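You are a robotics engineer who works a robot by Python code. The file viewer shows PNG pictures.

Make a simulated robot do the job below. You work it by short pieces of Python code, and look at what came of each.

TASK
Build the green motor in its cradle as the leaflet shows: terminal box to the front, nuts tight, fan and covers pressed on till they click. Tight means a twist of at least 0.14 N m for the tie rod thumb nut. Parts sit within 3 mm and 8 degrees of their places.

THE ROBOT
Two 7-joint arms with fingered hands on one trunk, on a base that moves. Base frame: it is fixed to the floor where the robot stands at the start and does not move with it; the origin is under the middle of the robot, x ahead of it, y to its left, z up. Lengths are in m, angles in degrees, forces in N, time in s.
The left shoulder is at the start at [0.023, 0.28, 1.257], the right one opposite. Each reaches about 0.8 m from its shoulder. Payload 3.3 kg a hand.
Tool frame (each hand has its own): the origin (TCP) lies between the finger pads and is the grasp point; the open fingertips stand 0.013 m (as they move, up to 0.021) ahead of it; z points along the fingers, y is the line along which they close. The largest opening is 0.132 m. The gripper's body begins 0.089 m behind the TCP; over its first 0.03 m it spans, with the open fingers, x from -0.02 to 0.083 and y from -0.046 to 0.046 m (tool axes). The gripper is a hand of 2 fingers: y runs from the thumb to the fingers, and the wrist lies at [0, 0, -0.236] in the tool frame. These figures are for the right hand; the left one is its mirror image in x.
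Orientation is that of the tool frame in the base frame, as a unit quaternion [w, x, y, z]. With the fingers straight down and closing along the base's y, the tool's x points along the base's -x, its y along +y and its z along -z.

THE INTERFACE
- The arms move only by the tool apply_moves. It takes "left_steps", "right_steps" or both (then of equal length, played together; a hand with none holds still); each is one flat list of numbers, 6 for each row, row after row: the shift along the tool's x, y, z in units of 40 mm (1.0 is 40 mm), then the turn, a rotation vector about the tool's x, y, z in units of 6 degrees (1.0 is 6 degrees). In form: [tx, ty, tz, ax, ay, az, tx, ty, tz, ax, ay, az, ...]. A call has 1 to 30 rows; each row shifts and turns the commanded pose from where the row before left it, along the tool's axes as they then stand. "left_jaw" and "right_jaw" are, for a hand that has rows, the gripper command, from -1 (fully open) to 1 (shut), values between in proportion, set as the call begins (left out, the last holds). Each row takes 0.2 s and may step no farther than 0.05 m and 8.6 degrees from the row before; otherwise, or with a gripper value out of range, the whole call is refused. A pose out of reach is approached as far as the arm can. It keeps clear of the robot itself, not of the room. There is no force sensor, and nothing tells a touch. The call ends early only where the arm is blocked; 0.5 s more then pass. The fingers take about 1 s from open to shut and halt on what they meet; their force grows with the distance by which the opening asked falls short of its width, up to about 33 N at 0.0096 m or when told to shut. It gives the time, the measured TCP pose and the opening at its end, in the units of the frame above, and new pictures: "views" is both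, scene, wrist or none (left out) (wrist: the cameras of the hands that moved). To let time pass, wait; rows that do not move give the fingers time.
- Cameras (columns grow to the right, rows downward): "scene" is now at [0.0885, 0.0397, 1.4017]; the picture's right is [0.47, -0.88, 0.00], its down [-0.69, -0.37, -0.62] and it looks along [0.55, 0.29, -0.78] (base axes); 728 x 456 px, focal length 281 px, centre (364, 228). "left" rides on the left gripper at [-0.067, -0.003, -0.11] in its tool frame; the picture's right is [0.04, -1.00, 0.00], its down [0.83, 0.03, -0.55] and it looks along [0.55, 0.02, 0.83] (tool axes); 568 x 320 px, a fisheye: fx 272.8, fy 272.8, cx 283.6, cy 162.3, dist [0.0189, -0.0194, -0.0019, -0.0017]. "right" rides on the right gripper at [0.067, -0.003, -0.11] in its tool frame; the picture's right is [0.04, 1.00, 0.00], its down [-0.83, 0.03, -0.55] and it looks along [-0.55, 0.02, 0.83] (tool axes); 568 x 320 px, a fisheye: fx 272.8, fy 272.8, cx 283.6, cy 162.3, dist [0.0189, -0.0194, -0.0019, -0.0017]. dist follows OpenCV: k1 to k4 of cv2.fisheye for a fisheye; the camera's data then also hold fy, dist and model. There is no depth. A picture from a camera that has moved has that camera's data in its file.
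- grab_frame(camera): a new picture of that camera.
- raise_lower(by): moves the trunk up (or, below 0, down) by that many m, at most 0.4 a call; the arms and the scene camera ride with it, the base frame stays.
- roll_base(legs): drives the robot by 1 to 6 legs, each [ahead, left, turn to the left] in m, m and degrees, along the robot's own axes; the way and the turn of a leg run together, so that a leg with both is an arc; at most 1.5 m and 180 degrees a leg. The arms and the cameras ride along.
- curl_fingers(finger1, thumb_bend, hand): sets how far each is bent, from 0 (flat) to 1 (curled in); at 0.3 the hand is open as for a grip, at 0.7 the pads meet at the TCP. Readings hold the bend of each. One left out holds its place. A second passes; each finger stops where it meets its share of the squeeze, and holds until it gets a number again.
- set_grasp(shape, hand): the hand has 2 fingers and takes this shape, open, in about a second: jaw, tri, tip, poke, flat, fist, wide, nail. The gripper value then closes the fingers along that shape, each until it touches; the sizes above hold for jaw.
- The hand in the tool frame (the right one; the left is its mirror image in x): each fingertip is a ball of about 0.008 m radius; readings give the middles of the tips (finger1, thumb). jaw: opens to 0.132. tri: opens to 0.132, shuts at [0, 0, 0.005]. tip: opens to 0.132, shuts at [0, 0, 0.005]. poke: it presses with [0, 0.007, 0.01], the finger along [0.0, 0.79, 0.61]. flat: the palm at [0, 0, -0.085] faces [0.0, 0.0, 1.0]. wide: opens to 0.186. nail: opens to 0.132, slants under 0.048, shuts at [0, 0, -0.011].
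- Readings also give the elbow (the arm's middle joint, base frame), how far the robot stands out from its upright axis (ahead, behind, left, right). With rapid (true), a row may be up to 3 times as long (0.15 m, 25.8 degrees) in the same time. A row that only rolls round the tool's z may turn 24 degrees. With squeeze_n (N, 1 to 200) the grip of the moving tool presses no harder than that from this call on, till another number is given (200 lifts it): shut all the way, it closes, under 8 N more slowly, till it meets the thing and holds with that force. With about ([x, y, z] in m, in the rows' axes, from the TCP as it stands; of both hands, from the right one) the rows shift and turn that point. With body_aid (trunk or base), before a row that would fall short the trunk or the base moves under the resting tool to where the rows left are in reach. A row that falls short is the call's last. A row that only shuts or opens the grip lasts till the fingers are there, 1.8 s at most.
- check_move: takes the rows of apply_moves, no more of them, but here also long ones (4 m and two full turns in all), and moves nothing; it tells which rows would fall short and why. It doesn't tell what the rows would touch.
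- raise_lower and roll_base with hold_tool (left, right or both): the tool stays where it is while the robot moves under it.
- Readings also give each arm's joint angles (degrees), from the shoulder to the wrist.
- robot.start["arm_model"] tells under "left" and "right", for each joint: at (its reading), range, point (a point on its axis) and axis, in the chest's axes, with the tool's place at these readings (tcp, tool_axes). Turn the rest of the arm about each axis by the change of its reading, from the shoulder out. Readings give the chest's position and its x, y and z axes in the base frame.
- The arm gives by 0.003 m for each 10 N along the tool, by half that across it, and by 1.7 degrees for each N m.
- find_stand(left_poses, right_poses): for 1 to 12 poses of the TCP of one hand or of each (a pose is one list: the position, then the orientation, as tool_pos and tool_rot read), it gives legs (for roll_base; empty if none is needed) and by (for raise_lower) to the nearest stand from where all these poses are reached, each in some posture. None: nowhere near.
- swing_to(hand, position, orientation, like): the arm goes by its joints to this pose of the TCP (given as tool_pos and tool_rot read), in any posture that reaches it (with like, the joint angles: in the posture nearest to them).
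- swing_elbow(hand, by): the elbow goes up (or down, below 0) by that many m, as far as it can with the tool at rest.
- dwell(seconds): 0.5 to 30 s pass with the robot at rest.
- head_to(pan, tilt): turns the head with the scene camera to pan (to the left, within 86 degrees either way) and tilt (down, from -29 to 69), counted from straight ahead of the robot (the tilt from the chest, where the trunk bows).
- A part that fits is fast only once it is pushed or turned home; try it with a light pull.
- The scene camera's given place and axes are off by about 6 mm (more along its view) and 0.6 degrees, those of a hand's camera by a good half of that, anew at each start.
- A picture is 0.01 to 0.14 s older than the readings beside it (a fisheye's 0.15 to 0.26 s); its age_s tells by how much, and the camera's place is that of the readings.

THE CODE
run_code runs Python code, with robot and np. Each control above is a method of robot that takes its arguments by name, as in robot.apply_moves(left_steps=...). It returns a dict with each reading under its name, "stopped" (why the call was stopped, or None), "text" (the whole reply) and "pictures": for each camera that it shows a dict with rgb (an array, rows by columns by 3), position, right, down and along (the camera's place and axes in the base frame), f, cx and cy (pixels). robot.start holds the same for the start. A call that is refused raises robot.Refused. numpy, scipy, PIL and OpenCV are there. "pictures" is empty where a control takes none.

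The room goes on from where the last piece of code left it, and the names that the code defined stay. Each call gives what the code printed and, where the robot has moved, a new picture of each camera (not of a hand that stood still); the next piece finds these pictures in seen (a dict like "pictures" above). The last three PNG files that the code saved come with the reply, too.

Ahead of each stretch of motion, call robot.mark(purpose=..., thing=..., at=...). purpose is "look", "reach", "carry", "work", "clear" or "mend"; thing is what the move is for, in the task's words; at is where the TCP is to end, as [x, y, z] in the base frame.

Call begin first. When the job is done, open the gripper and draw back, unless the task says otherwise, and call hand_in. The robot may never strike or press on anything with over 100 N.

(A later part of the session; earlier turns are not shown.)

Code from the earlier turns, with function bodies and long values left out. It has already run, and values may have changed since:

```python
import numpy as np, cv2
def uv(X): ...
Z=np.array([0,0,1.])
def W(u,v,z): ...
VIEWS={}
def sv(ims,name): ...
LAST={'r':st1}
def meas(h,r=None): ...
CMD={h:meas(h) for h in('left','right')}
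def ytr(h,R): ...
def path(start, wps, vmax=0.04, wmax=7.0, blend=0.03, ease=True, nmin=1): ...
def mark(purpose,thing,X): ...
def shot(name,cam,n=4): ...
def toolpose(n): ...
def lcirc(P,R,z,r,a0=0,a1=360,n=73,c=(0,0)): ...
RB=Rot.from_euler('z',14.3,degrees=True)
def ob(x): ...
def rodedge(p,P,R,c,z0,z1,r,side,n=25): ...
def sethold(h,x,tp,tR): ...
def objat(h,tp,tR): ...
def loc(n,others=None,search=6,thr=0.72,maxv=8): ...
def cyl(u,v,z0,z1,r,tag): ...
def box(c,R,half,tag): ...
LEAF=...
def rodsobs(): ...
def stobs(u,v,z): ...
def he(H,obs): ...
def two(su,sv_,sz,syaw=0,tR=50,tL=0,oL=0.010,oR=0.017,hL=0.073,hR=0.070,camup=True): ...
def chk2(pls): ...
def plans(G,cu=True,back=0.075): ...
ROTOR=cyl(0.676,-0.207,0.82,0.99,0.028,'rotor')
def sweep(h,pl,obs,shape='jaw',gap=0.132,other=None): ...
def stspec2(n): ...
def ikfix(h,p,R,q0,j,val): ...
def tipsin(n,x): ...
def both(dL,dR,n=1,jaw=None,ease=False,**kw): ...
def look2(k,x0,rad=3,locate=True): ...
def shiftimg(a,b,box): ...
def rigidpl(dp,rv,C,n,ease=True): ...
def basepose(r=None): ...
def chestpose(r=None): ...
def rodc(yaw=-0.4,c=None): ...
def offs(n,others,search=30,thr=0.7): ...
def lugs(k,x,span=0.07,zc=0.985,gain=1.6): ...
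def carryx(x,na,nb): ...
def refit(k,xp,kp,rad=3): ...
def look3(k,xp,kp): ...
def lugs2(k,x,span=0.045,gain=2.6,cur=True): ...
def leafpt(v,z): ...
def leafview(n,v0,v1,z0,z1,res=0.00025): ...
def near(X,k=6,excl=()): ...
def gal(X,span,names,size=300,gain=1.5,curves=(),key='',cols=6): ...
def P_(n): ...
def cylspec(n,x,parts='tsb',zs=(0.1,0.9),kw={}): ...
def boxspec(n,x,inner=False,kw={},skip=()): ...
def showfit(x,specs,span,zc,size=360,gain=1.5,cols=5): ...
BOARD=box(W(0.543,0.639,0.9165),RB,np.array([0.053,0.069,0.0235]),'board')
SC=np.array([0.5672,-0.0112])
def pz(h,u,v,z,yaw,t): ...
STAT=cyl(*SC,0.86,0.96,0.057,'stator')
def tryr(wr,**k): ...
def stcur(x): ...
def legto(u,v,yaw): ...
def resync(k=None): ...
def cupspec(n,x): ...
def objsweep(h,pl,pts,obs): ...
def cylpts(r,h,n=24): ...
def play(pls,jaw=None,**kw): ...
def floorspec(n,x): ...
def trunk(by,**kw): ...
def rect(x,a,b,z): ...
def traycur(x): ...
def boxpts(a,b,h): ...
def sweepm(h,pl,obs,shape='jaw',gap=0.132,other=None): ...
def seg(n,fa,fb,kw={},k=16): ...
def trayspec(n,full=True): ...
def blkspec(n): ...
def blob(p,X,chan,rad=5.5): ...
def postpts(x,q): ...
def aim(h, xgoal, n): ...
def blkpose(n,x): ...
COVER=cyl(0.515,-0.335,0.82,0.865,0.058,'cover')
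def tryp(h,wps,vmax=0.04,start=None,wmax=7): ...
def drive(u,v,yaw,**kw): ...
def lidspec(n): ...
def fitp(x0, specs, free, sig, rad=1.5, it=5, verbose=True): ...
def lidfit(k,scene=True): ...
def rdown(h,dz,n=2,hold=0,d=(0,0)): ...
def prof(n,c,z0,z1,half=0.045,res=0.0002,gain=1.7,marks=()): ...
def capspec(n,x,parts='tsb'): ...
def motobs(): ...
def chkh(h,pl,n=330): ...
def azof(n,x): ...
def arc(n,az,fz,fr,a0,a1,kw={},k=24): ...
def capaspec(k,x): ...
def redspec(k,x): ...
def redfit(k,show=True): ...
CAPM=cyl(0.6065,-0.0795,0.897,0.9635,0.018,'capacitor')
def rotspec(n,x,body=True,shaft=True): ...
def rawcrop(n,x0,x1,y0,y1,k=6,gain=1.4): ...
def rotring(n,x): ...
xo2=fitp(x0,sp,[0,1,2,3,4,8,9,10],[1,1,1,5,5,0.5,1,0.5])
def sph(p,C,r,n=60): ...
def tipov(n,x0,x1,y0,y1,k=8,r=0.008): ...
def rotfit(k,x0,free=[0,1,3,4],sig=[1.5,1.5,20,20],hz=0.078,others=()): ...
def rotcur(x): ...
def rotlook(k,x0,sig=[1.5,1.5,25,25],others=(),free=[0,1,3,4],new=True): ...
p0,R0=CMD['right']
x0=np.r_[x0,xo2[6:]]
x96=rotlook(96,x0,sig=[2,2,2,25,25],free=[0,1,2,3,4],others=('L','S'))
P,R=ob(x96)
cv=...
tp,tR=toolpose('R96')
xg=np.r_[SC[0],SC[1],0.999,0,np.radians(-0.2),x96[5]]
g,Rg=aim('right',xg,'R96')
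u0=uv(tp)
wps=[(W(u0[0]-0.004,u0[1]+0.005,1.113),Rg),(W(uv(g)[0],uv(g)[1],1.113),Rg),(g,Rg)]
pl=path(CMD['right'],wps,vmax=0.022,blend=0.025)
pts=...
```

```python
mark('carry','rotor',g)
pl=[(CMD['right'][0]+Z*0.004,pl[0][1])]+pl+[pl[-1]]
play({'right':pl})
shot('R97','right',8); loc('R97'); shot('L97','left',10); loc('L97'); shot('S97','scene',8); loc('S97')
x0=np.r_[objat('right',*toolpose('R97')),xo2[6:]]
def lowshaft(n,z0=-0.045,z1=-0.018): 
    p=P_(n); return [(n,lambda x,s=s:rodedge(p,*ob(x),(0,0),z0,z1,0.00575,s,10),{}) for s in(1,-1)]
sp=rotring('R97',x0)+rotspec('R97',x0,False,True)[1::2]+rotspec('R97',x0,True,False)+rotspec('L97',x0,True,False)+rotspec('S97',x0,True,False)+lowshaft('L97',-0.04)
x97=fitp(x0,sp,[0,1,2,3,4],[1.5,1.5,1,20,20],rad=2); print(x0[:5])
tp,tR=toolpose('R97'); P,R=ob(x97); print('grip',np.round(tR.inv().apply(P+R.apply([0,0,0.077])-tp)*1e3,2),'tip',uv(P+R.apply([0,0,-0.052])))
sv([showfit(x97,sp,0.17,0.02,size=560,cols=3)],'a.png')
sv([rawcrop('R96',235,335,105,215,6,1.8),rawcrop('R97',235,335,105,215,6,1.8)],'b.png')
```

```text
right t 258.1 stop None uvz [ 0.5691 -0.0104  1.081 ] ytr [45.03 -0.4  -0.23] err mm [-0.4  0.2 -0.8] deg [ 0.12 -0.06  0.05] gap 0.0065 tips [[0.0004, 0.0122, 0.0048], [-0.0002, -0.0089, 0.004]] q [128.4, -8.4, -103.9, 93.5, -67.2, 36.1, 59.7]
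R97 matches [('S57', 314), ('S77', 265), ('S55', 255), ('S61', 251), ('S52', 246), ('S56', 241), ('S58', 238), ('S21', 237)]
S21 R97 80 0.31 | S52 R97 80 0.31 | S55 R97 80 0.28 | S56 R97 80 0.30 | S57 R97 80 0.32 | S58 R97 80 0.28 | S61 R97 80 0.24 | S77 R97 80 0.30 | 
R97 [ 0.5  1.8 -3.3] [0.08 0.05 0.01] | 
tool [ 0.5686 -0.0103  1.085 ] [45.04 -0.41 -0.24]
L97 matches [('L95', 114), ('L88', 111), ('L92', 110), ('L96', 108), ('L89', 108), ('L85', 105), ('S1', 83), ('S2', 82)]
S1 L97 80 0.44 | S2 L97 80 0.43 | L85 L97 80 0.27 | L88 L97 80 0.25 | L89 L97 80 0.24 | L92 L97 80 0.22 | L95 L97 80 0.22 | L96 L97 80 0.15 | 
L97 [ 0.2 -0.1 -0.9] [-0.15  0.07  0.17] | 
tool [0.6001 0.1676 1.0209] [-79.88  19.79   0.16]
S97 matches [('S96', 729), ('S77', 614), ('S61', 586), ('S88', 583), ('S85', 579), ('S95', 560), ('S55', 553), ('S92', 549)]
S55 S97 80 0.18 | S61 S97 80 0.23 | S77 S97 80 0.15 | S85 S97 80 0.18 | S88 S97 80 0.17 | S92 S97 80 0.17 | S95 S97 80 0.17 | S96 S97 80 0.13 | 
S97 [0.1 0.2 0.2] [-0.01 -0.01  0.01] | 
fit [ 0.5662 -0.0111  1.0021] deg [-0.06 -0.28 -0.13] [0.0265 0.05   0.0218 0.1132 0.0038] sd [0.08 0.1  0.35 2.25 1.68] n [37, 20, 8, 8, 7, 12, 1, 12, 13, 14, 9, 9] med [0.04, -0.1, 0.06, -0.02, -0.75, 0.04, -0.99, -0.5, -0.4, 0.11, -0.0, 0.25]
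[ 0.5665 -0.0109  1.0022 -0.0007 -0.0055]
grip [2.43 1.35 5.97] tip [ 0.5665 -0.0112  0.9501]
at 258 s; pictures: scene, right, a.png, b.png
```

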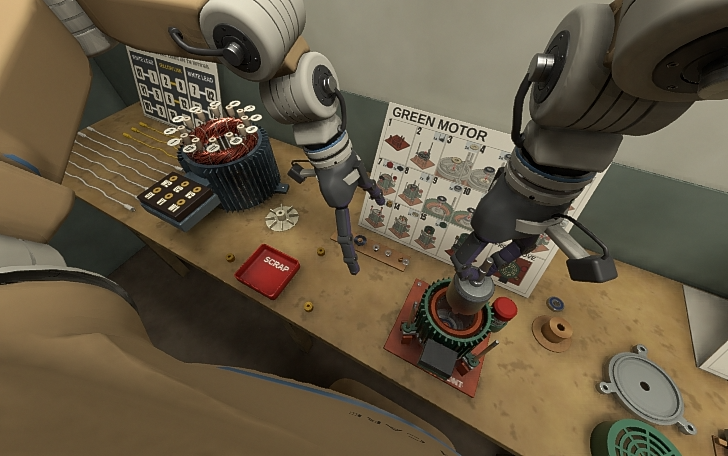

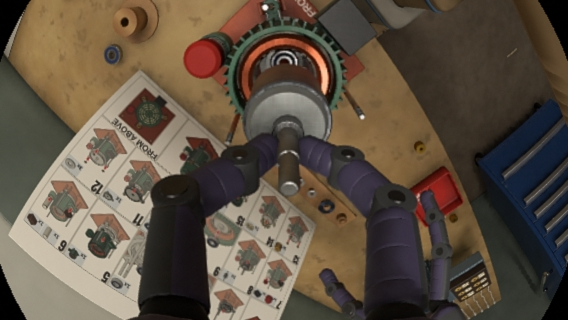

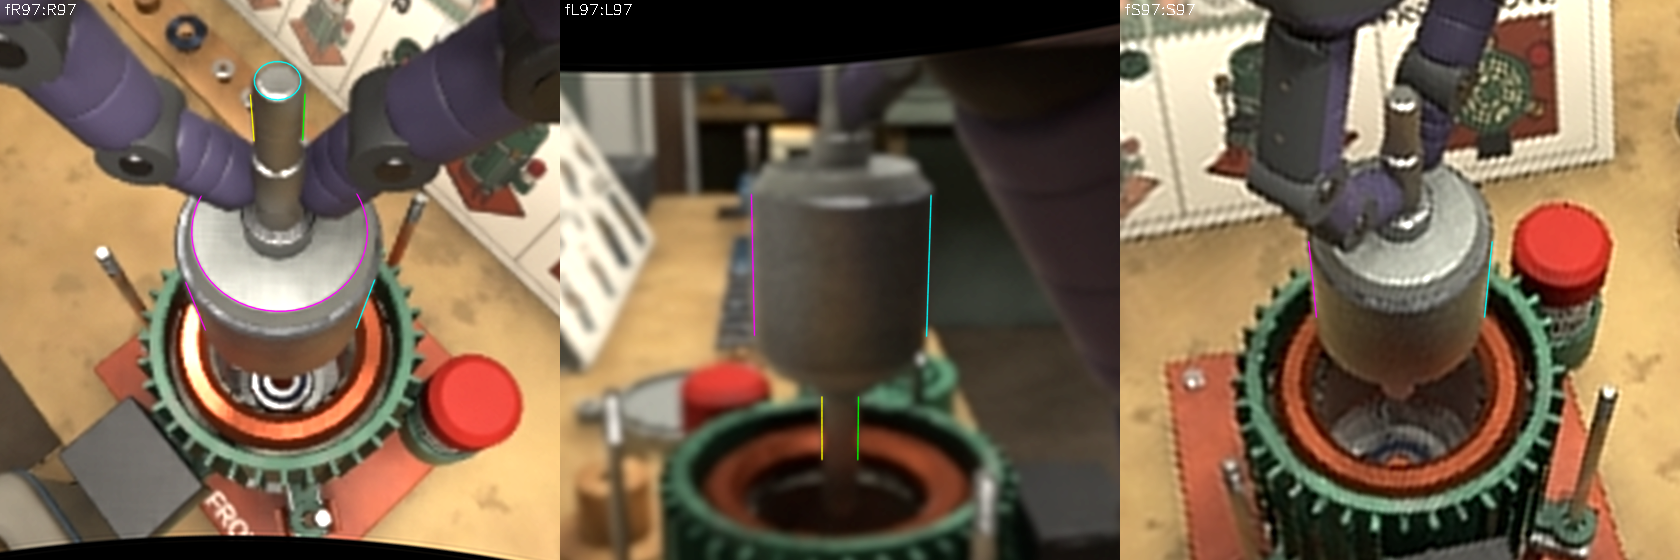

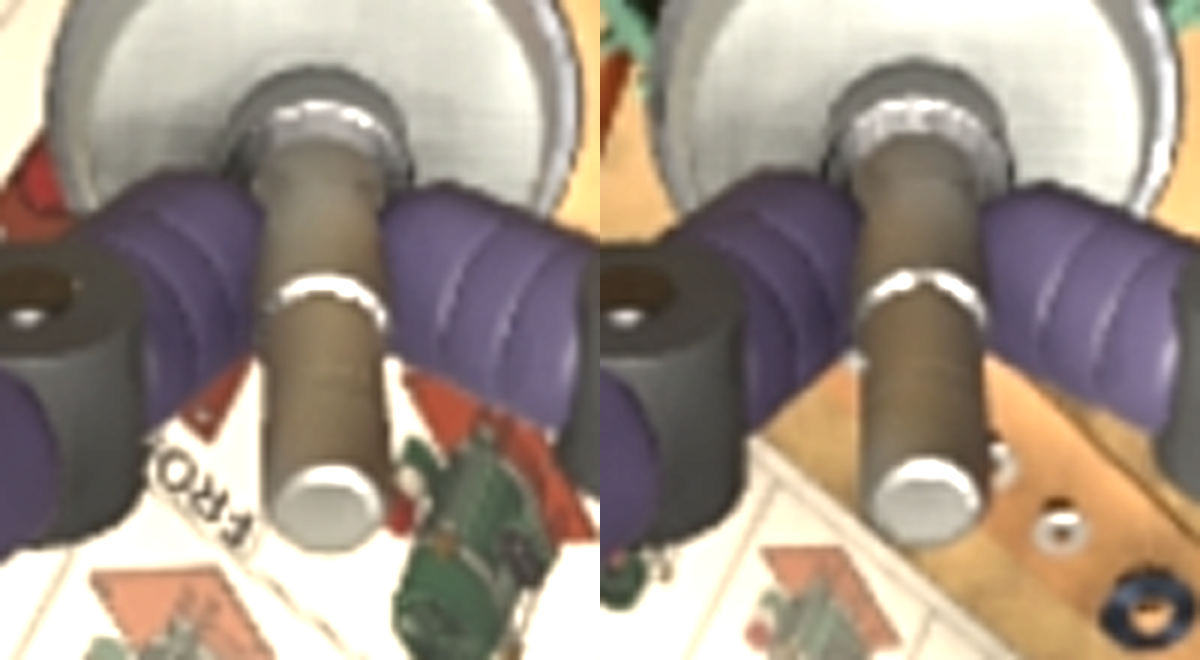

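```python
def statspec(n,x):
    a=azof(n,x)
    return [arc(n,a,lambda x:0.088,lambda x:0.0464,-100,100,{},30)] if n[0]=='R' else [arc(n,a,lambda x:0.088,lambda x:0.0464,-75,75,{},30)]
xs=np.r_[SC[0],SC[1],0.8717,0,0,0]
sps=statspec('R97',xs)+statspec('S97',xs)
xs97=fitp(xs,sps,[0,1],[1,1],rad=1.5)
Ps=W(SC[0],SC[1],0.8766)
sv([gal(Ps,0.06,['R97','S97'],size=500,curves=[lcirc(Ps,RB,0,0.00625),lcirc(Ps,RB,0,0.016)]),showfit(xs97,sps[:1],0.14,0.088,size=500,cols=1)],'b.png')
tp,tR=toolpose('R97'); p0,R0=CMD['right']
D=W(0.0008,-0.0001,-0.053)
mark('carry','rotor',W(SC[0],SC[1],0.975))
play({'right':[(p0+D*s,R0) for s in (0.12,0.4,0.7,0.92,1,1)]})
def rotmeas(k,x0=None,body=('L','S')):
    n='R%d'%k; shot(n,'right',8); loc(n); shot('L%d'%k,'left',10); loc('L%d'%k); shot('S%d'%k,'scene',8); loc('S%d'%k)
    if x0 is None: x0=np.r_[objat('right',*toolpose(n)),xo2[6:]]
    sp=rotring(n,x0)+rotspec(n,x0,False,True)[1::2]
    zlo=max(0.003,0.972-x0[2])
    for o in body:
        p=P_(o+str(k))
        if zlo<0.04: sp+=[(o+str(k),lambda x,s=s,p=p:rodedge(p,*ob(x),(0,0),zlo,0.047,x[6],s,12),{}) for s in(1,-1)]
    x=fitp(x0,sp,[0,1,2,3,4],[1,1,1,10,10],rad=2); print('pred',x0[:5])
    tp,tR=toolpose(n); P,R=ob(x); print('grip',np.round(tR.inv().apply(P+R.apply([0,0,0.077])-tp)*1e3,2),'tip',uv(P+R.apply([0,0,-0.052])))
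    sv([showfit(x,sp,0.15,0.04,size=560,cols=3)],'a.png'); return x
sethold('right',x97,tp,tR)
x98=rotmeas(98)
```

```text
fit [ 0.567  -0.0121  0.8717] deg [0. 0. 0.] [] sd [0.18 0.12] n [20, 30] med [0.16, -0.1]
right t 259.6 stop None uvz [ 0.5698 -0.0106  1.0282] ytr [45.03 -0.24 -0.27] err mm [-0.5  0.1 -0.6] deg [ 0.08 -0.22  0.05] gap 0.0065 tips [[0.0004, 0.0122, 0.0048], [-0.0002, -0.0089, 0.004]] q [121.3, -9.2, -106.9, 95.7, -64.7, 27.9, 61.7]
R98 matches [('S77', 388), ('S55', 374), ('S61', 368), ('S58', 349), ('S56', 349), ('S57', 341), ('S52', 333), ('S50', 273)]
S50 R98 80 0.53 | S52 R98 80 0.39 | S55 R98 80 0.40 | S56 R98 80 0.43 | S57 R98 80 0.38 | S58 R98 80 0.40 | S61 R98 80 0.45 | S77 R98 80 0.41 | 
R98 [-0.6  0.5 -0.5] [ 0.02 -0.05  0.05] | 
tool [ 0.5698 -0.0113  1.0295] [45.06 -0.29 -0.29]
L98 matches [('L95', 114), ('L97', 113), ('L96', 113), ('L88', 109), ('L92', 107), ('L89', 106), ('L85', 101), ('S2', 78)]
S2 L98 78 0.49 | L85 L98 80 0.27 | L88 L98 80 0.25 | L89 L98 80 0.23 | L92 L98 80 0.25 | L95 L98 80 0.23 | L96 L98 80 0.14 | L97 L98 80 0.14 | 
L98 [ 0.3 -0.1 -1.3] [-0.19  0.05  0.15] | 
tool [0.6001 0.168  1.0211] [-79.87  19.83   0.12]
S98 matches [('S96', 751), ('S97', 733), ('S77', 663), ('S61', 630), ('S55', 609), ('S88', 584), ('S85', 581), ('S56', 570)]
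S55 S98 80 0.19 | S56 S98 80 0.18 | S61 S98 80 0.15 | S77 S98 80 0.19 | S85 S98 80 0.16 | S88 S98 80 0.16 | S96 S98 80 0.12 | S97 S98 80 0.10 | 
S98 [0.  0.2 0.1] [ 0.   -0.01  0.  ] | 
fit [ 0.5682 -0.0125  0.9462] deg [-0.22 -0.81 -0.11] [0.0265 0.05   0.0218 0.1132 0.0038] sd [0.19 0.19 0.48 3.37 3.44] n [38, 13, 8, 7, 6, 12, 7, 12] med [-0.49, -0.13, -0.06, 0.08, -0.01, -0.0, 0.29, 0.03]
pred [ 0.5675 -0.012   0.9465  0.0012 -0.0056]
grip [2.48 1.32 6.33] tip [ 0.5689 -0.0127  0.8942]
at 260 s; pictures: scene, right, b.png, a.png
```

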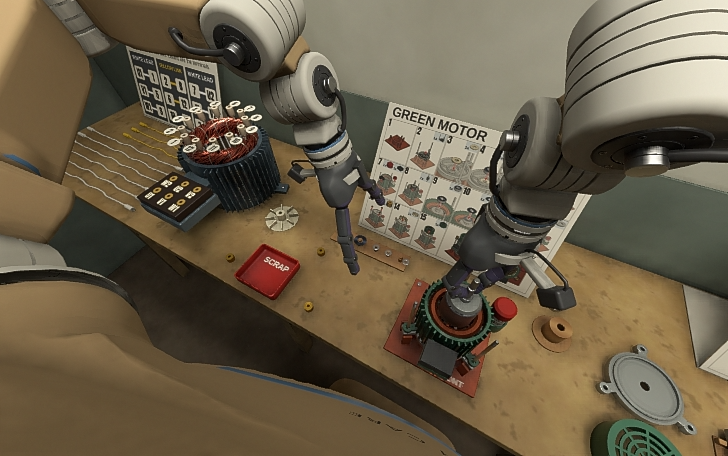

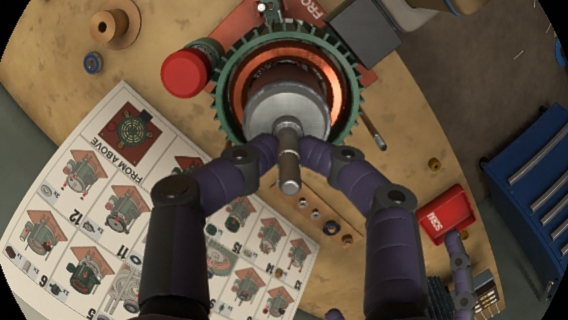

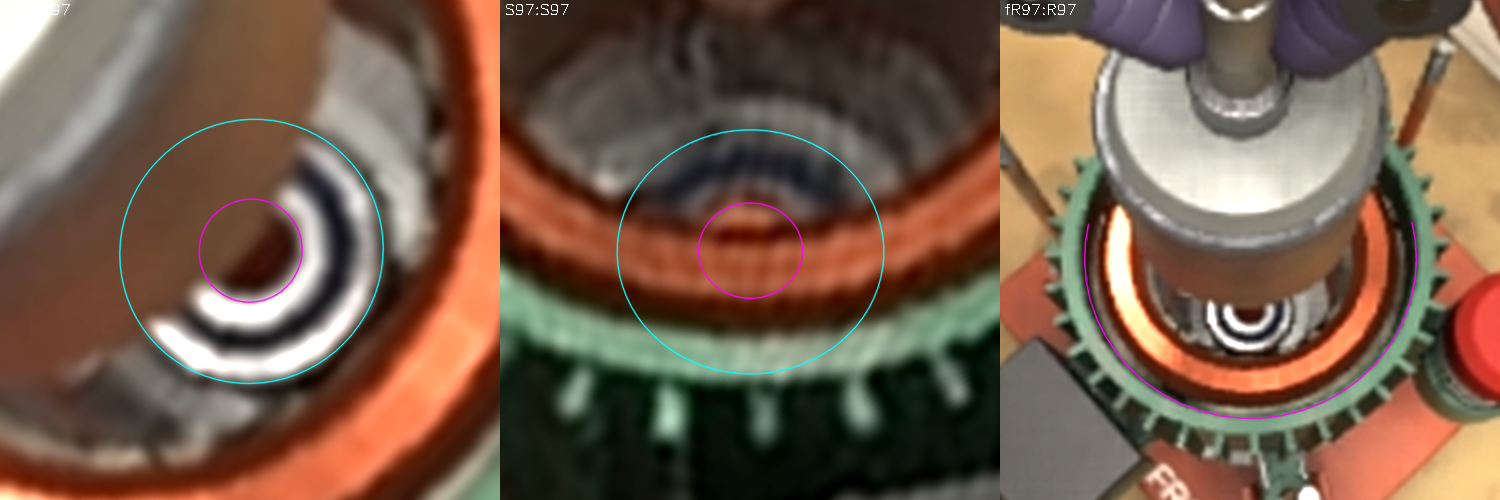

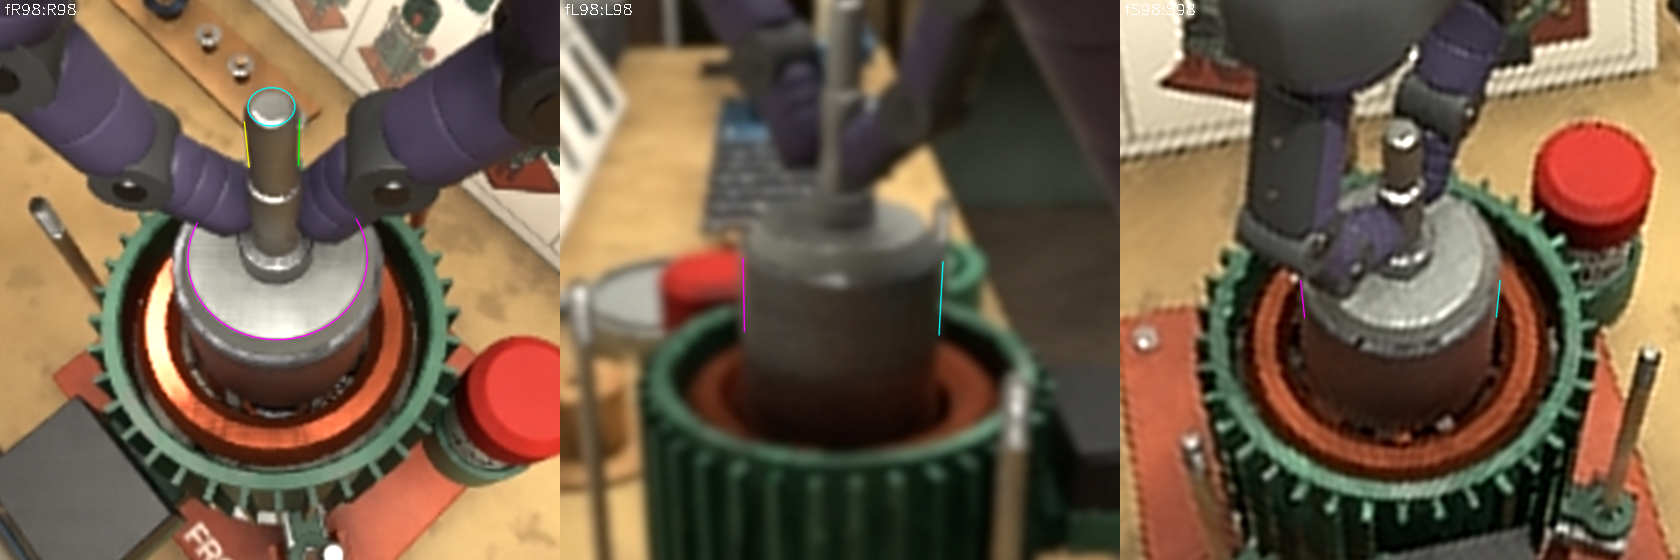

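```python
xp=np.r_[objat('right',*toolpose('R98')),xo2[6:]]
def rimspec(n,x,a0=-110,a1=110,r=0.0464):
    a=azof(n,x); return [arc(n,a,lambda x:0.088,lambda x:r,a0,a1,{},36)]
for n in ['R97','R98','S97','S98','L97','L98']:
    print(n,end=' '); fitp(xs,rimspec(n,xs),[0,1],[1,1],rad=1.5)
for n in ['R98']:
    x=fitp(xp,rotring(n,xp),[0,1,2],[1,1,0.3],rad=1.2)
for n in ['S98','L98']:
    p=P_(n); fitp(xp,[(n,lambda x,s=s,p=p:rodedge(p,*ob(x),(0,0),0.02,0.047,x[6],s,12),{}) for s in(1,-1)],[0,1],[1,1],rad=1.5)
P,R=ob(xp); Ps,Rs=ob(xs)
cv=[lcirc(P,R,0.057,0.0218),lcirc(P,R,0.05,0.0265),lcirc(P,R,0.0,0.0265),lcirc(Ps,Rs,0.088,0.0464),lcirc(Ps,Rs,0.0823,0.031),lcirc(Ps,Rs,0.0823,0.043)]
sv([gal(W(SC[0],SC[1],0.97),0.13,['R98','S98','L98'],size=600,curves=cv)],'a.png')
```

```text
R97 fit [ 0.5667 -0.0121  0.8717] deg [0. 0. 0.] [] sd [0.21 0.16] n [30] med [0.14]
R98 fit [ 0.5667 -0.012   0.8717] deg [0. 0. 0.] [] sd [0.18 0.12] n [23] med [0.1]
S97 fit [ 0.5672 -0.0115  0.8717] deg [0. 0. 0.] [] sd [0.26 0.32] n [36] med [0.15]
S98 fit [ 0.5671 -0.0115  0.8717] deg [0. 0. 0.] [] sd [0.27 0.33] n [36] med [0.16]
L97 fit [ 0.5674 -0.013   0.8717] deg [0. 0. 0.] [] sd [0.25 0.42] n [29] med [0.06]
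L98 fit [ 0.5677 -0.0134  0.8717] deg [0. 0. 0.] [] sd [0.27 0.43] n [30] med [-0.26]
fit [ 0.5675 -0.0117  0.9459] deg [ 0.07 -0.32 -0.11] [0.0265 0.05   0.0218 0.1132 0.0038] sd [0.13 0.12 0.23] n [34, 20] med [-0.26, -0.12]
fit [ 0.5675 -0.0123  0.9465] deg [ 0.07 -0.32 -0.11] [0.0265 0.05   0.0218 0.1132 0.0038] sd [0.76 0.25] n [9, 12] med [0.03, 0.04]
fit [ 0.5678 -0.0121  0.9465] deg [ 0.07 -0.32 -0.11] [0.0265 0.05   0.0218 0.1132 0.0038] sd [0.11 0.76] n [5, 10] med [0.01, -0.12]
at 260 s; pictures: a.png
```

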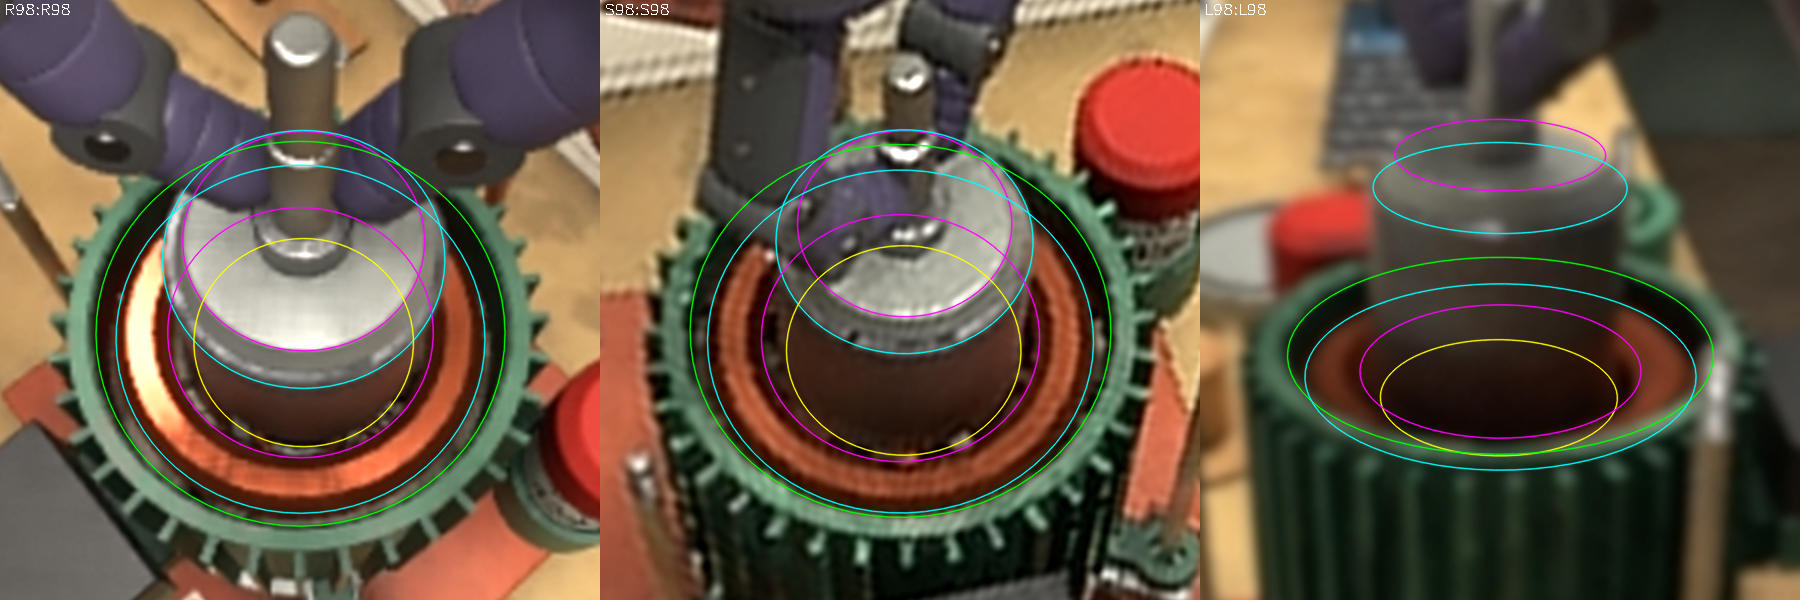

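```python
p0,R0=CMD['right']; D=W(-0.0004,0.0003,-0.0215)
play({'right':[(p0+W(-0.0004,0.0003,-dz),R0) for dz in (0.004,0.010,0.015,0.0185,0.0215)]})
sethold('right',xp,*toolpose('R98'))
shot('R99','right',8); loc('R99'); xp=np.r_[objat('right',*toolpose('R99')),xo2[6:]]; print(xp[:5])
sp=rotring('R99',xp); x99=fitp(xp,sp,[0,1,2,3,4],[1,1,1,5,5],rad=1.5); fitp(xs,rimspec('R99',xs),[0,1],[1,1],rad=1.5)
sv([showfit(x99,sp,0.14,0.05,size=660,cols=1),rawcrop('R98',235,335,105,215,6,1.8),rawcrop('R99',235,335,105,215,6,1.8)],'a.png')
```

```text
right t 261.1 stop None uvz [ 0.5688 -0.0108  1.0062] ytr [45.03 -0.3  -0.17] err mm [-1.2 -0.4 -1.1] deg [ 0.18 -0.16  0.05] gap 0.0065 tips [[0.0004, 0.0122, 0.0048], [-0.0002, -0.0089, 0.004]] q [119.0, -10.2, -109.1, 96.0, -62.7, 25.2, 62.6]
R99 matches [('S77', 350), ('S55', 336), ('S61', 330), ('S58', 313), ('S56', 313), ('S52', 307), ('S57', 299), ('R98', 293)]
S52 R99 80 0.36 | S55 R99 80 0.38 | S56 R99 80 0.41 | S57 R99 80 0.45 | S58 R99 80 0.41 | S61 R99 80 0.45 | S77 R99 80 0.40 | R98 R99 80 0.20 | 
R99 [-0.2  0.7 -0. ] [0.   0.01 0.  ] | 
tool [ 0.569  -0.0104  1.0069] [45.1  -0.31 -0.23]
[ 0.5667 -0.0111  0.9239  0.0002 -0.0061]
fit [ 0.5665 -0.0109  0.9232] deg [-0.01 -0.15 -0.07] [0.0265 0.05   0.0218 0.1132 0.0038] sd [0.2  0.2  0.41 3.2  2.98] n [35, 21] med [-0.05, -0.19]
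fit [ 0.5673 -0.0121  0.8717] deg [0. 0. 0.] [] sd [0.16 0.11] n [26] med [0.13]
at 261 s; pictures: scene, right, a.png
```

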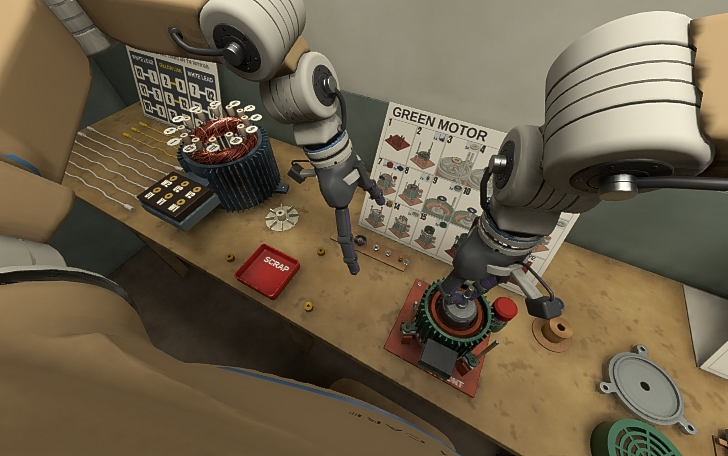

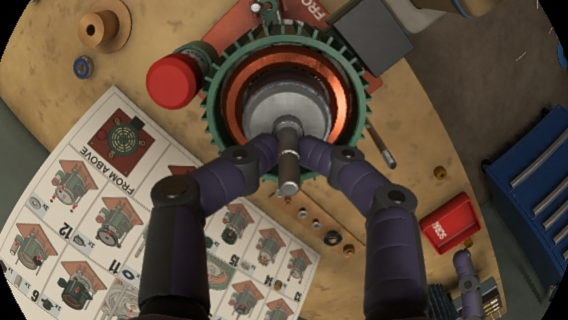

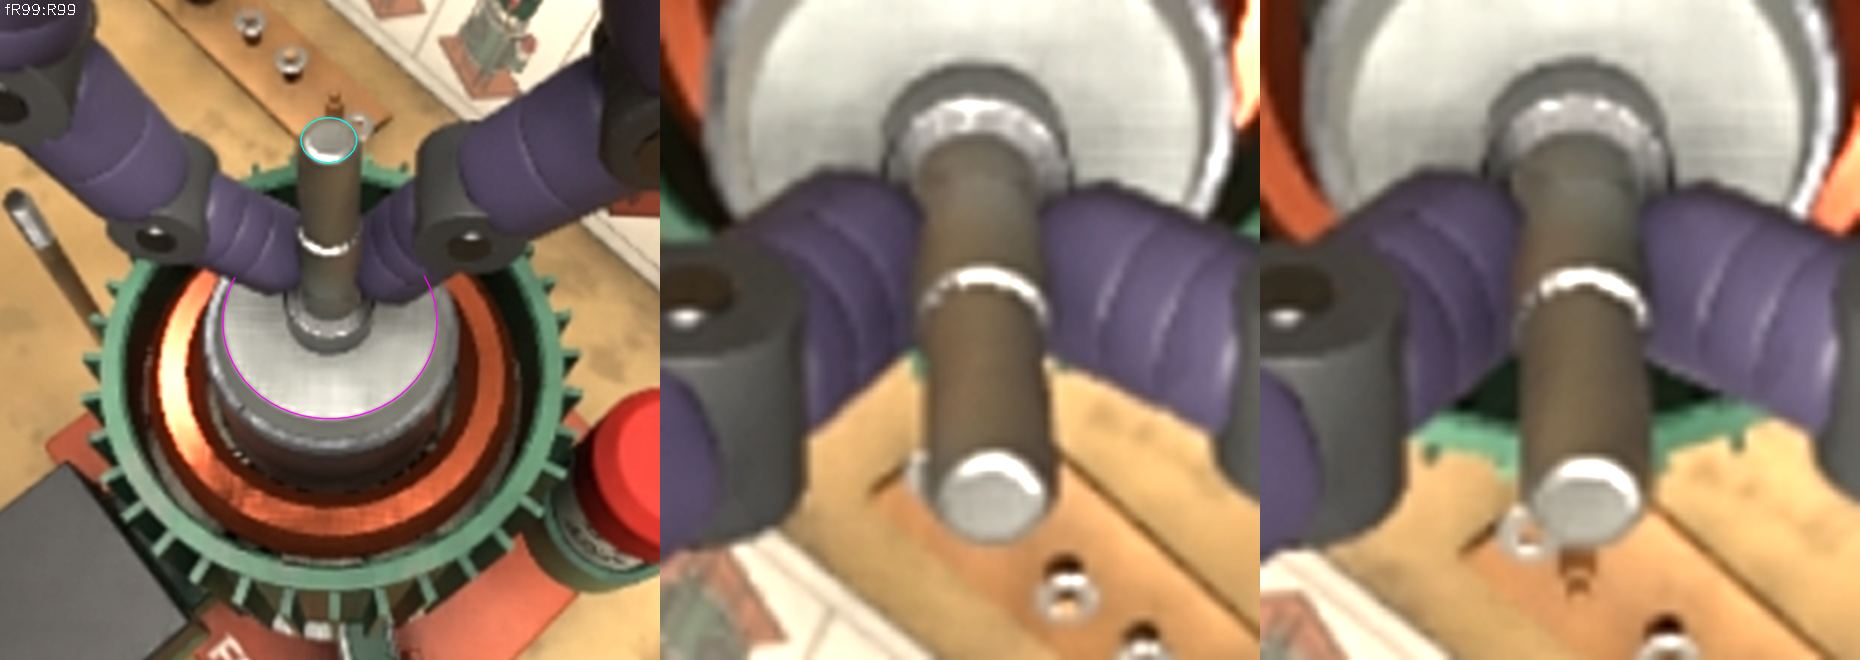

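```python
p0,R0=CMD['right']
play({'right':[(p0+W(0.0005,-0.0005,-dz),R0) for dz in (0.005,0.013,0.021,0.027,0.030,0.032)]})
shot('R100','right',8); loc('R100'); xp=np.r_[objat('right',*toolpose('R100')),xo2[6:]]; print(xp[:5])
sp=rotring('R100',xp); x100=fitp(xp,sp,[0,1,2,3,4],[1,1,1.5,5,5],rad=2); fitp(xs,rimspec('R100',xs),[0,1],[1,1],rad=1.5)
sv([showfit(x100,sp,0.14,0.05,size=660,cols=1),rawcrop('R99',235,335,105,215,6,1.8),rawcrop('R100',235,335,105,215,6,1.8)],'a.png')
```

```text
right t 262.6 stop None uvz [ 0.5707 -0.0118  0.9749] ytr [45.03 -0.14 -0.21] err mm [ 0.3 -0.9 -0.4] deg [ 0.13 -0.32  0.05] gap 0.0065 tips [[0.0004, 0.0122, 0.0048], [-0.0002, -0.0089, 0.004]] q [114.7, -10.9, -111.7, 95.9, -61.2, 20.9, 62.5]
R100 matches [('S61', 267), ('S77', 266), ('S55', 264), ('S52', 260), ('S58', 254), ('S56', 253), ('S57', 241), ('R99', 230)]
S52 R100 80 0.42 | S55 R100 80 0.41 | S56 R100 80 0.49 | S57 R100 80 0.39 | S58 R100 80 0.46 | S61 R100 80 0.38 | S77 R100 80 0.38 | R99 R100 80 0.15 | 
R100 [ 0.5  0.3 -0.6] [0.05 0.04 0.04] | 
tool [ 0.5695 -0.0114  0.976 ] [45.09 -0.25 -0.31]
[ 0.5673 -0.0121  0.8931  0.0018 -0.0059]
fit [ 0.5674 -0.0116  0.8919] deg [ 0.15 -0.31 -0.08] [0.0265 0.05   0.0218 0.1132 0.0038] sd [0.19 0.2  0.37 2.94 2.74] n [38, 24] med [0.03, -0.03]
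fit [ 0.5665 -0.0118  0.8717] deg [0. 0. 0.] [] sd [0.14 0.11] n [26] med [0.25]
at 263 s; pictures: scene, right, a.png
```

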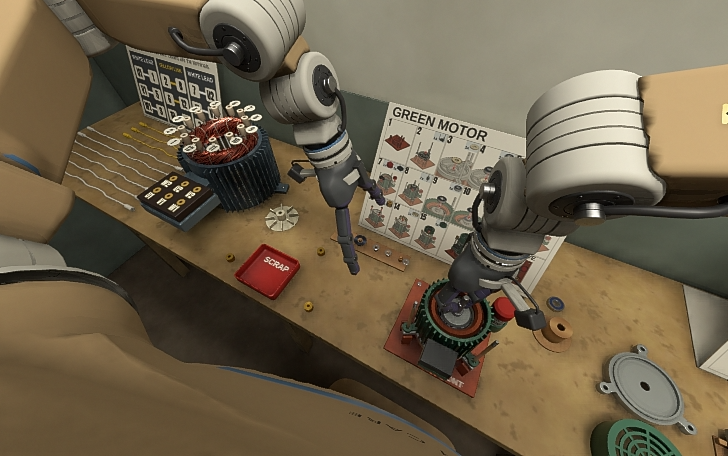

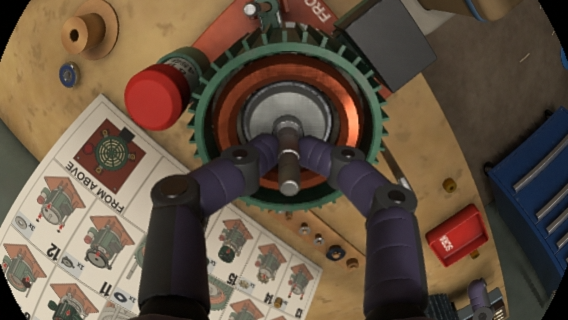

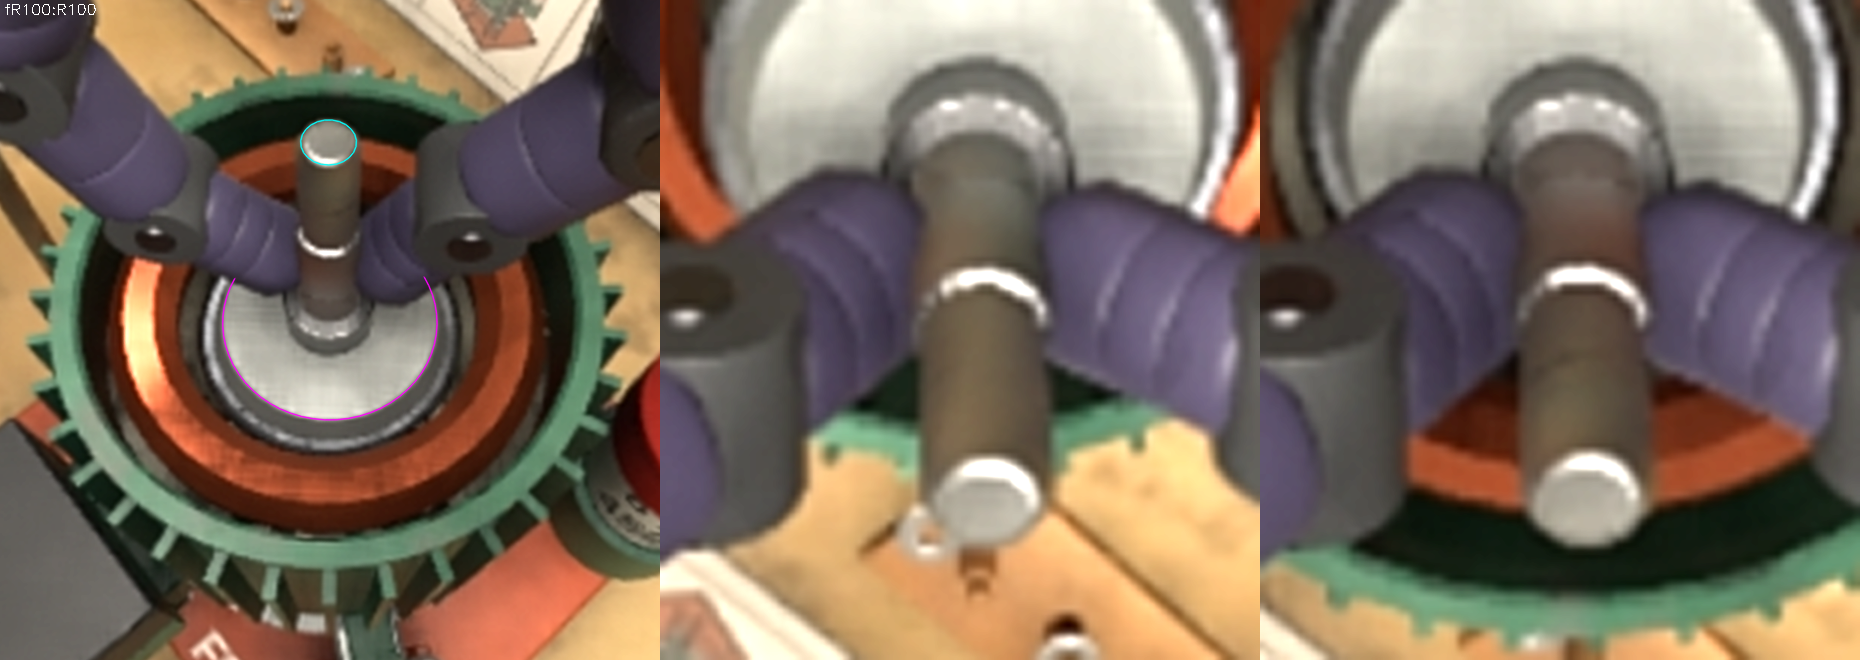

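```python
rdown('right',0.0025,2)
shot('R101','right',8); loc('R101'); xp=np.r_[objat('right',*toolpose('R101')),xo2[6:]]; print(xp[:5])
sp=rotring('R101',xp); x101=fitp(xp,sp,[0,1,2,3,4],[1,1,1.5,5,5],rad=2); fitp(xs,rimspec('R101',xs),[0,1],[1,1],rad=1.5)
sv([rawcrop('R100',195,375,35,215,4,1.8),rawcrop('R101',195,375,35,215,4,1.8)],'a.png')
```

```text
right t 263.3 stop None uvz [ 0.5702 -0.0109  0.9734] ytr [45.03 -0.14 -0.21] err mm [-0.2  0.1  0.6] deg [ 0.13 -0.32  0.05] gap 0.0065 tips [[0.0004, 0.0122, 0.0048], [-0.0002, -0.0089, 0.004]] q [114.4, -11.1, -111.8, 95.6, -61.2, 20.7, 62.5]
R101 matches [('S61', 268), ('S77', 266), ('R100', 256), ('S55', 255), ('S52', 252), ('S56', 250), ('S58', 247), ('S57', 238)]
S52 R101 80 0.39 | S55 R101 80 0.39 | S56 R101 80 0.31 | S57 R101 80 0.32 | S58 R101 80 0.35 | S61 R101 80 0.42 | S77 R101 80 0.38 | R100 R101 80 0.15 | 
R101 [-0.3  0.  -0.7] [0.03 0.08 0.02] | 
tool [ 0.5699 -0.0113  0.9742] [45.09 -0.26 -0.31]
[ 0.5677 -0.0119  0.8912  0.0018 -0.0059]
fit [ 0.5676 -0.0115  0.8901] deg [ 0.12 -0.21 -0.08] [0.0265 0.05   0.0218 0.1132 0.0038] sd [0.19 0.2  0.37 2.93 2.77] n [38, 24] med [0.06, -0.11]
fit [ 0.5665 -0.0119  0.8717] deg [0. 0. 0.] [] sd [0.13 0.12] n [27] med [0.28]
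at 263 s; pictures: scene, a.png
```

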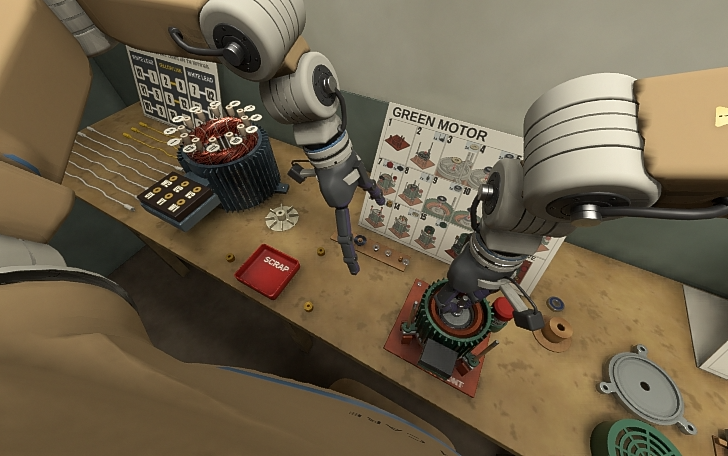

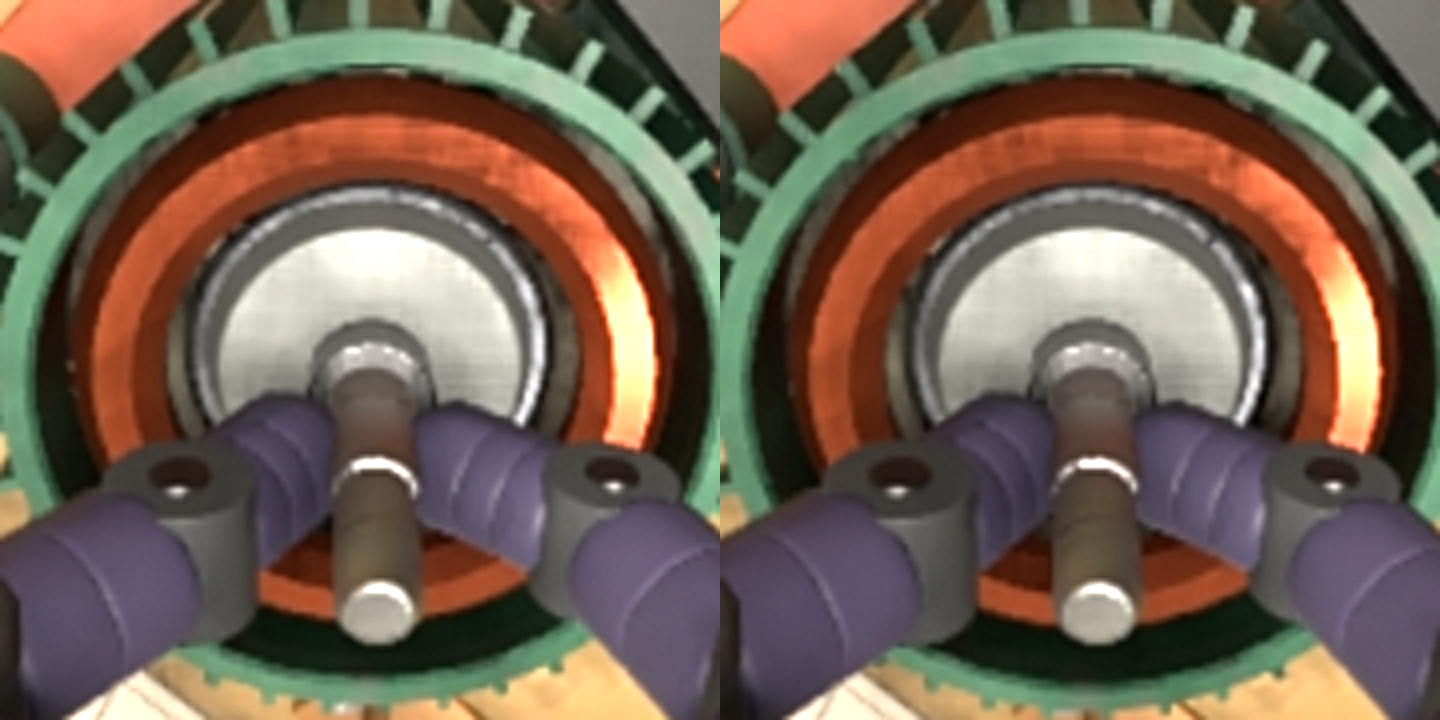

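```python
def flow(a,b,pts,w=15):
    A=cv2.cvtColor(np.clip(VIEWS[a]['rgb'],0,255).astype(np.uint8),cv2.COLOR_RGB2GRAY); B=cv2.cvtColor(np.clip(VIEWS[b]['rgb'],0,255).astype(np.uint8),cv2.COLOR_RGB2GRAY)
    p=np.array(pts,np.float32).reshape(-1,1,2); q_,st,er=cv2.calcOpticalFlowPyrLK(A,B,p,None,winSize=(w,w),maxLevel=1); return np.round((q_-p).reshape(-1,2),2)
pts=[(195,110),(380,120),(288,42),(250,200),(330,207),(130,100),(288,188),(288,120),(100,140),(450,230),(70,75)]
print(flow('R100','R101',pts))
print(flow('R99','R100',[(288,188),(288,120),(288,152)]))
```

```text
[[-0.92  0.75]
 [ 1.5   1.09]
 [ 0.4  -0.01]
 [-1.38  1.25]
 [ 0.8   1.64]
 [-1.85 -0.03]
 [-0.23  0.12]
 [ 0.18 -0.13]
 [-0.75  0.46]
 [ 0.56  0.8 ]
 [-0.89  0.07]]
[[ 0.35 -0.72]
 [-0.1  -0.03]
 [ 0.24 -0.39]]
at 263 s; pictures: none, as the robot has not moved
```

```python
rdown('right',0.003,2)
shot('R102','right',8); loc('R102'); xp=np.r_[objat('right',*toolpose('R102')),xo2[6:]]; print(xp[:5])
sp=rotring('R102',xp); x102=fitp(xp,sp,[0,1,2,3,4],[1,1,1.5,5,5],rad=2); fitp(xs,rimspec('R102',xs),[0,1],[1,1],rad=1.5)
print(flow('R101','R102',pts))
sv([rawcrop('R101',195,375,35,215,4,1.8),rawcrop('R102',195,375,35,215,4,1.8)],'a.png')
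```

```text
right t 264.1 stop None uvz [ 0.5694 -0.0111  0.9728] ytr [45.03 -0.14 -0.21] err mm [-1.  -0.2  3. ] deg [ 0.13 -0.32  0.05] gap 0.0066 tips [[-0.0003, 0.0121, 0.004], [-0.0002, -0.0089, 0.004]] q [114.3, -11.1, -111.9, 95.6, -61.1, 20.5, 62.5]
R102 matches [('S77', 266), ('S61', 261), ('R101', 257), ('S58', 251), ('R100', 251), ('S56', 250), ('S55', 249), ('S52', 245)]
S52 R102 80 0.48 | S55 R102 80 0.48 | S56 R102 80 0.51 | S58 R102 80 0.45 | S61 R102 80 0.43 | S77 R102 80 0.37 | R100 R102 80 0.15 | R101 R102 80 0.13 | 
R102 [ 0.1  0.1 -0.1] [-0.01  0.06  0.04] | 
tool [ 0.5692 -0.0108  0.9727] [45.08 -0.17 -0.3 ]
[ 0.5671 -0.0114  0.8898  0.0027 -0.0071]
fit [ 0.5673 -0.0114  0.8897] deg [-0.1  -0.49 -0.09] [0.0265 0.05   0.0218 0.1132 0.0038] sd [0.2  0.21 0.39 3.17 2.84] n [37, 24] med [-0.02, -0.15]
fit [ 0.5679 -0.012   0.8717] deg [0. 0. 0.] [] sd [0.12 0.09] n [22] med [-0.08]
[[-1.86  0.98]
 [-0.63  1.09]
 [-1.68  0.77]
 [-2.02  1.16]
 [-0.84  1.44]
 [-2.22  1.5 ]
 [ 0.76  1.61]
 [ 0.92  0.55]
 [-1.08  0.56]
 [-0.05  0.4 ]
 [-1.16  0.43]]
at 264 s; pictures: scene, a.png
```

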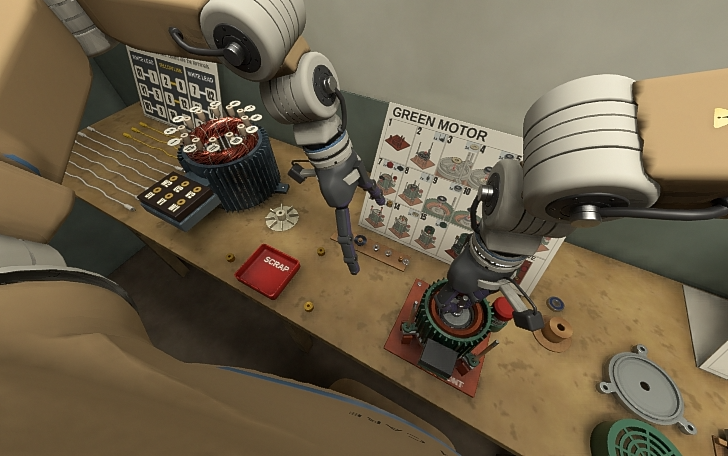

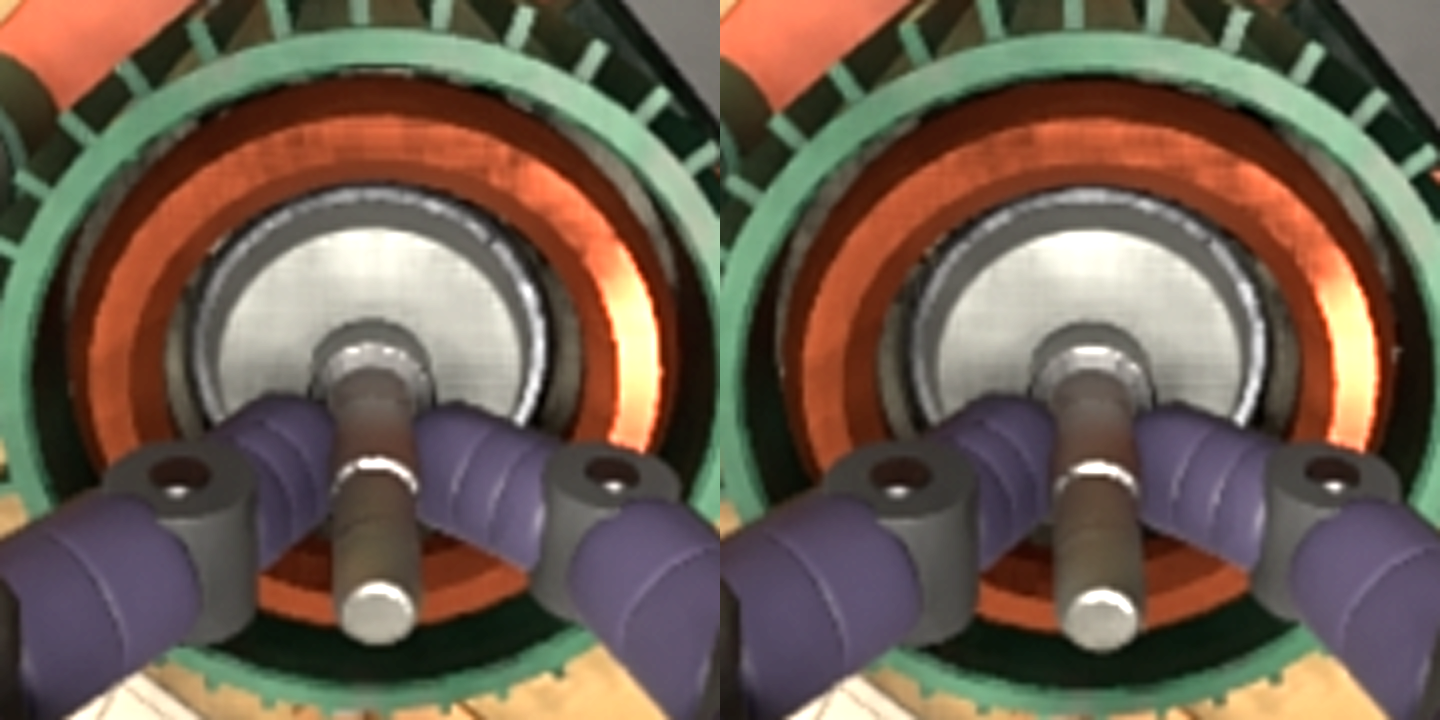

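```python
print([t[0] for t in STAT] if isinstance(STAT,list) else STAT[0], type(LEAF), type(ROTOR), type(CAPM), type(BOARD), type(COVER))
Pb=W(0.755,-0.205,0.83)
nn=['R85','R96','R99','R100','S96','S98']
sv([gal(Pb,0.06,nn,size=300,curves=[lcirc(Pb,RB,0,0.016),lcirc(Pb,RB,0,0.00625)])],'a.png')
```

```text
stator <class 'tuple'> <class 'tuple'> <class 'tuple'> <class 'tuple'> <class 'tuple'>
at 264 s; pictures: a.png
```

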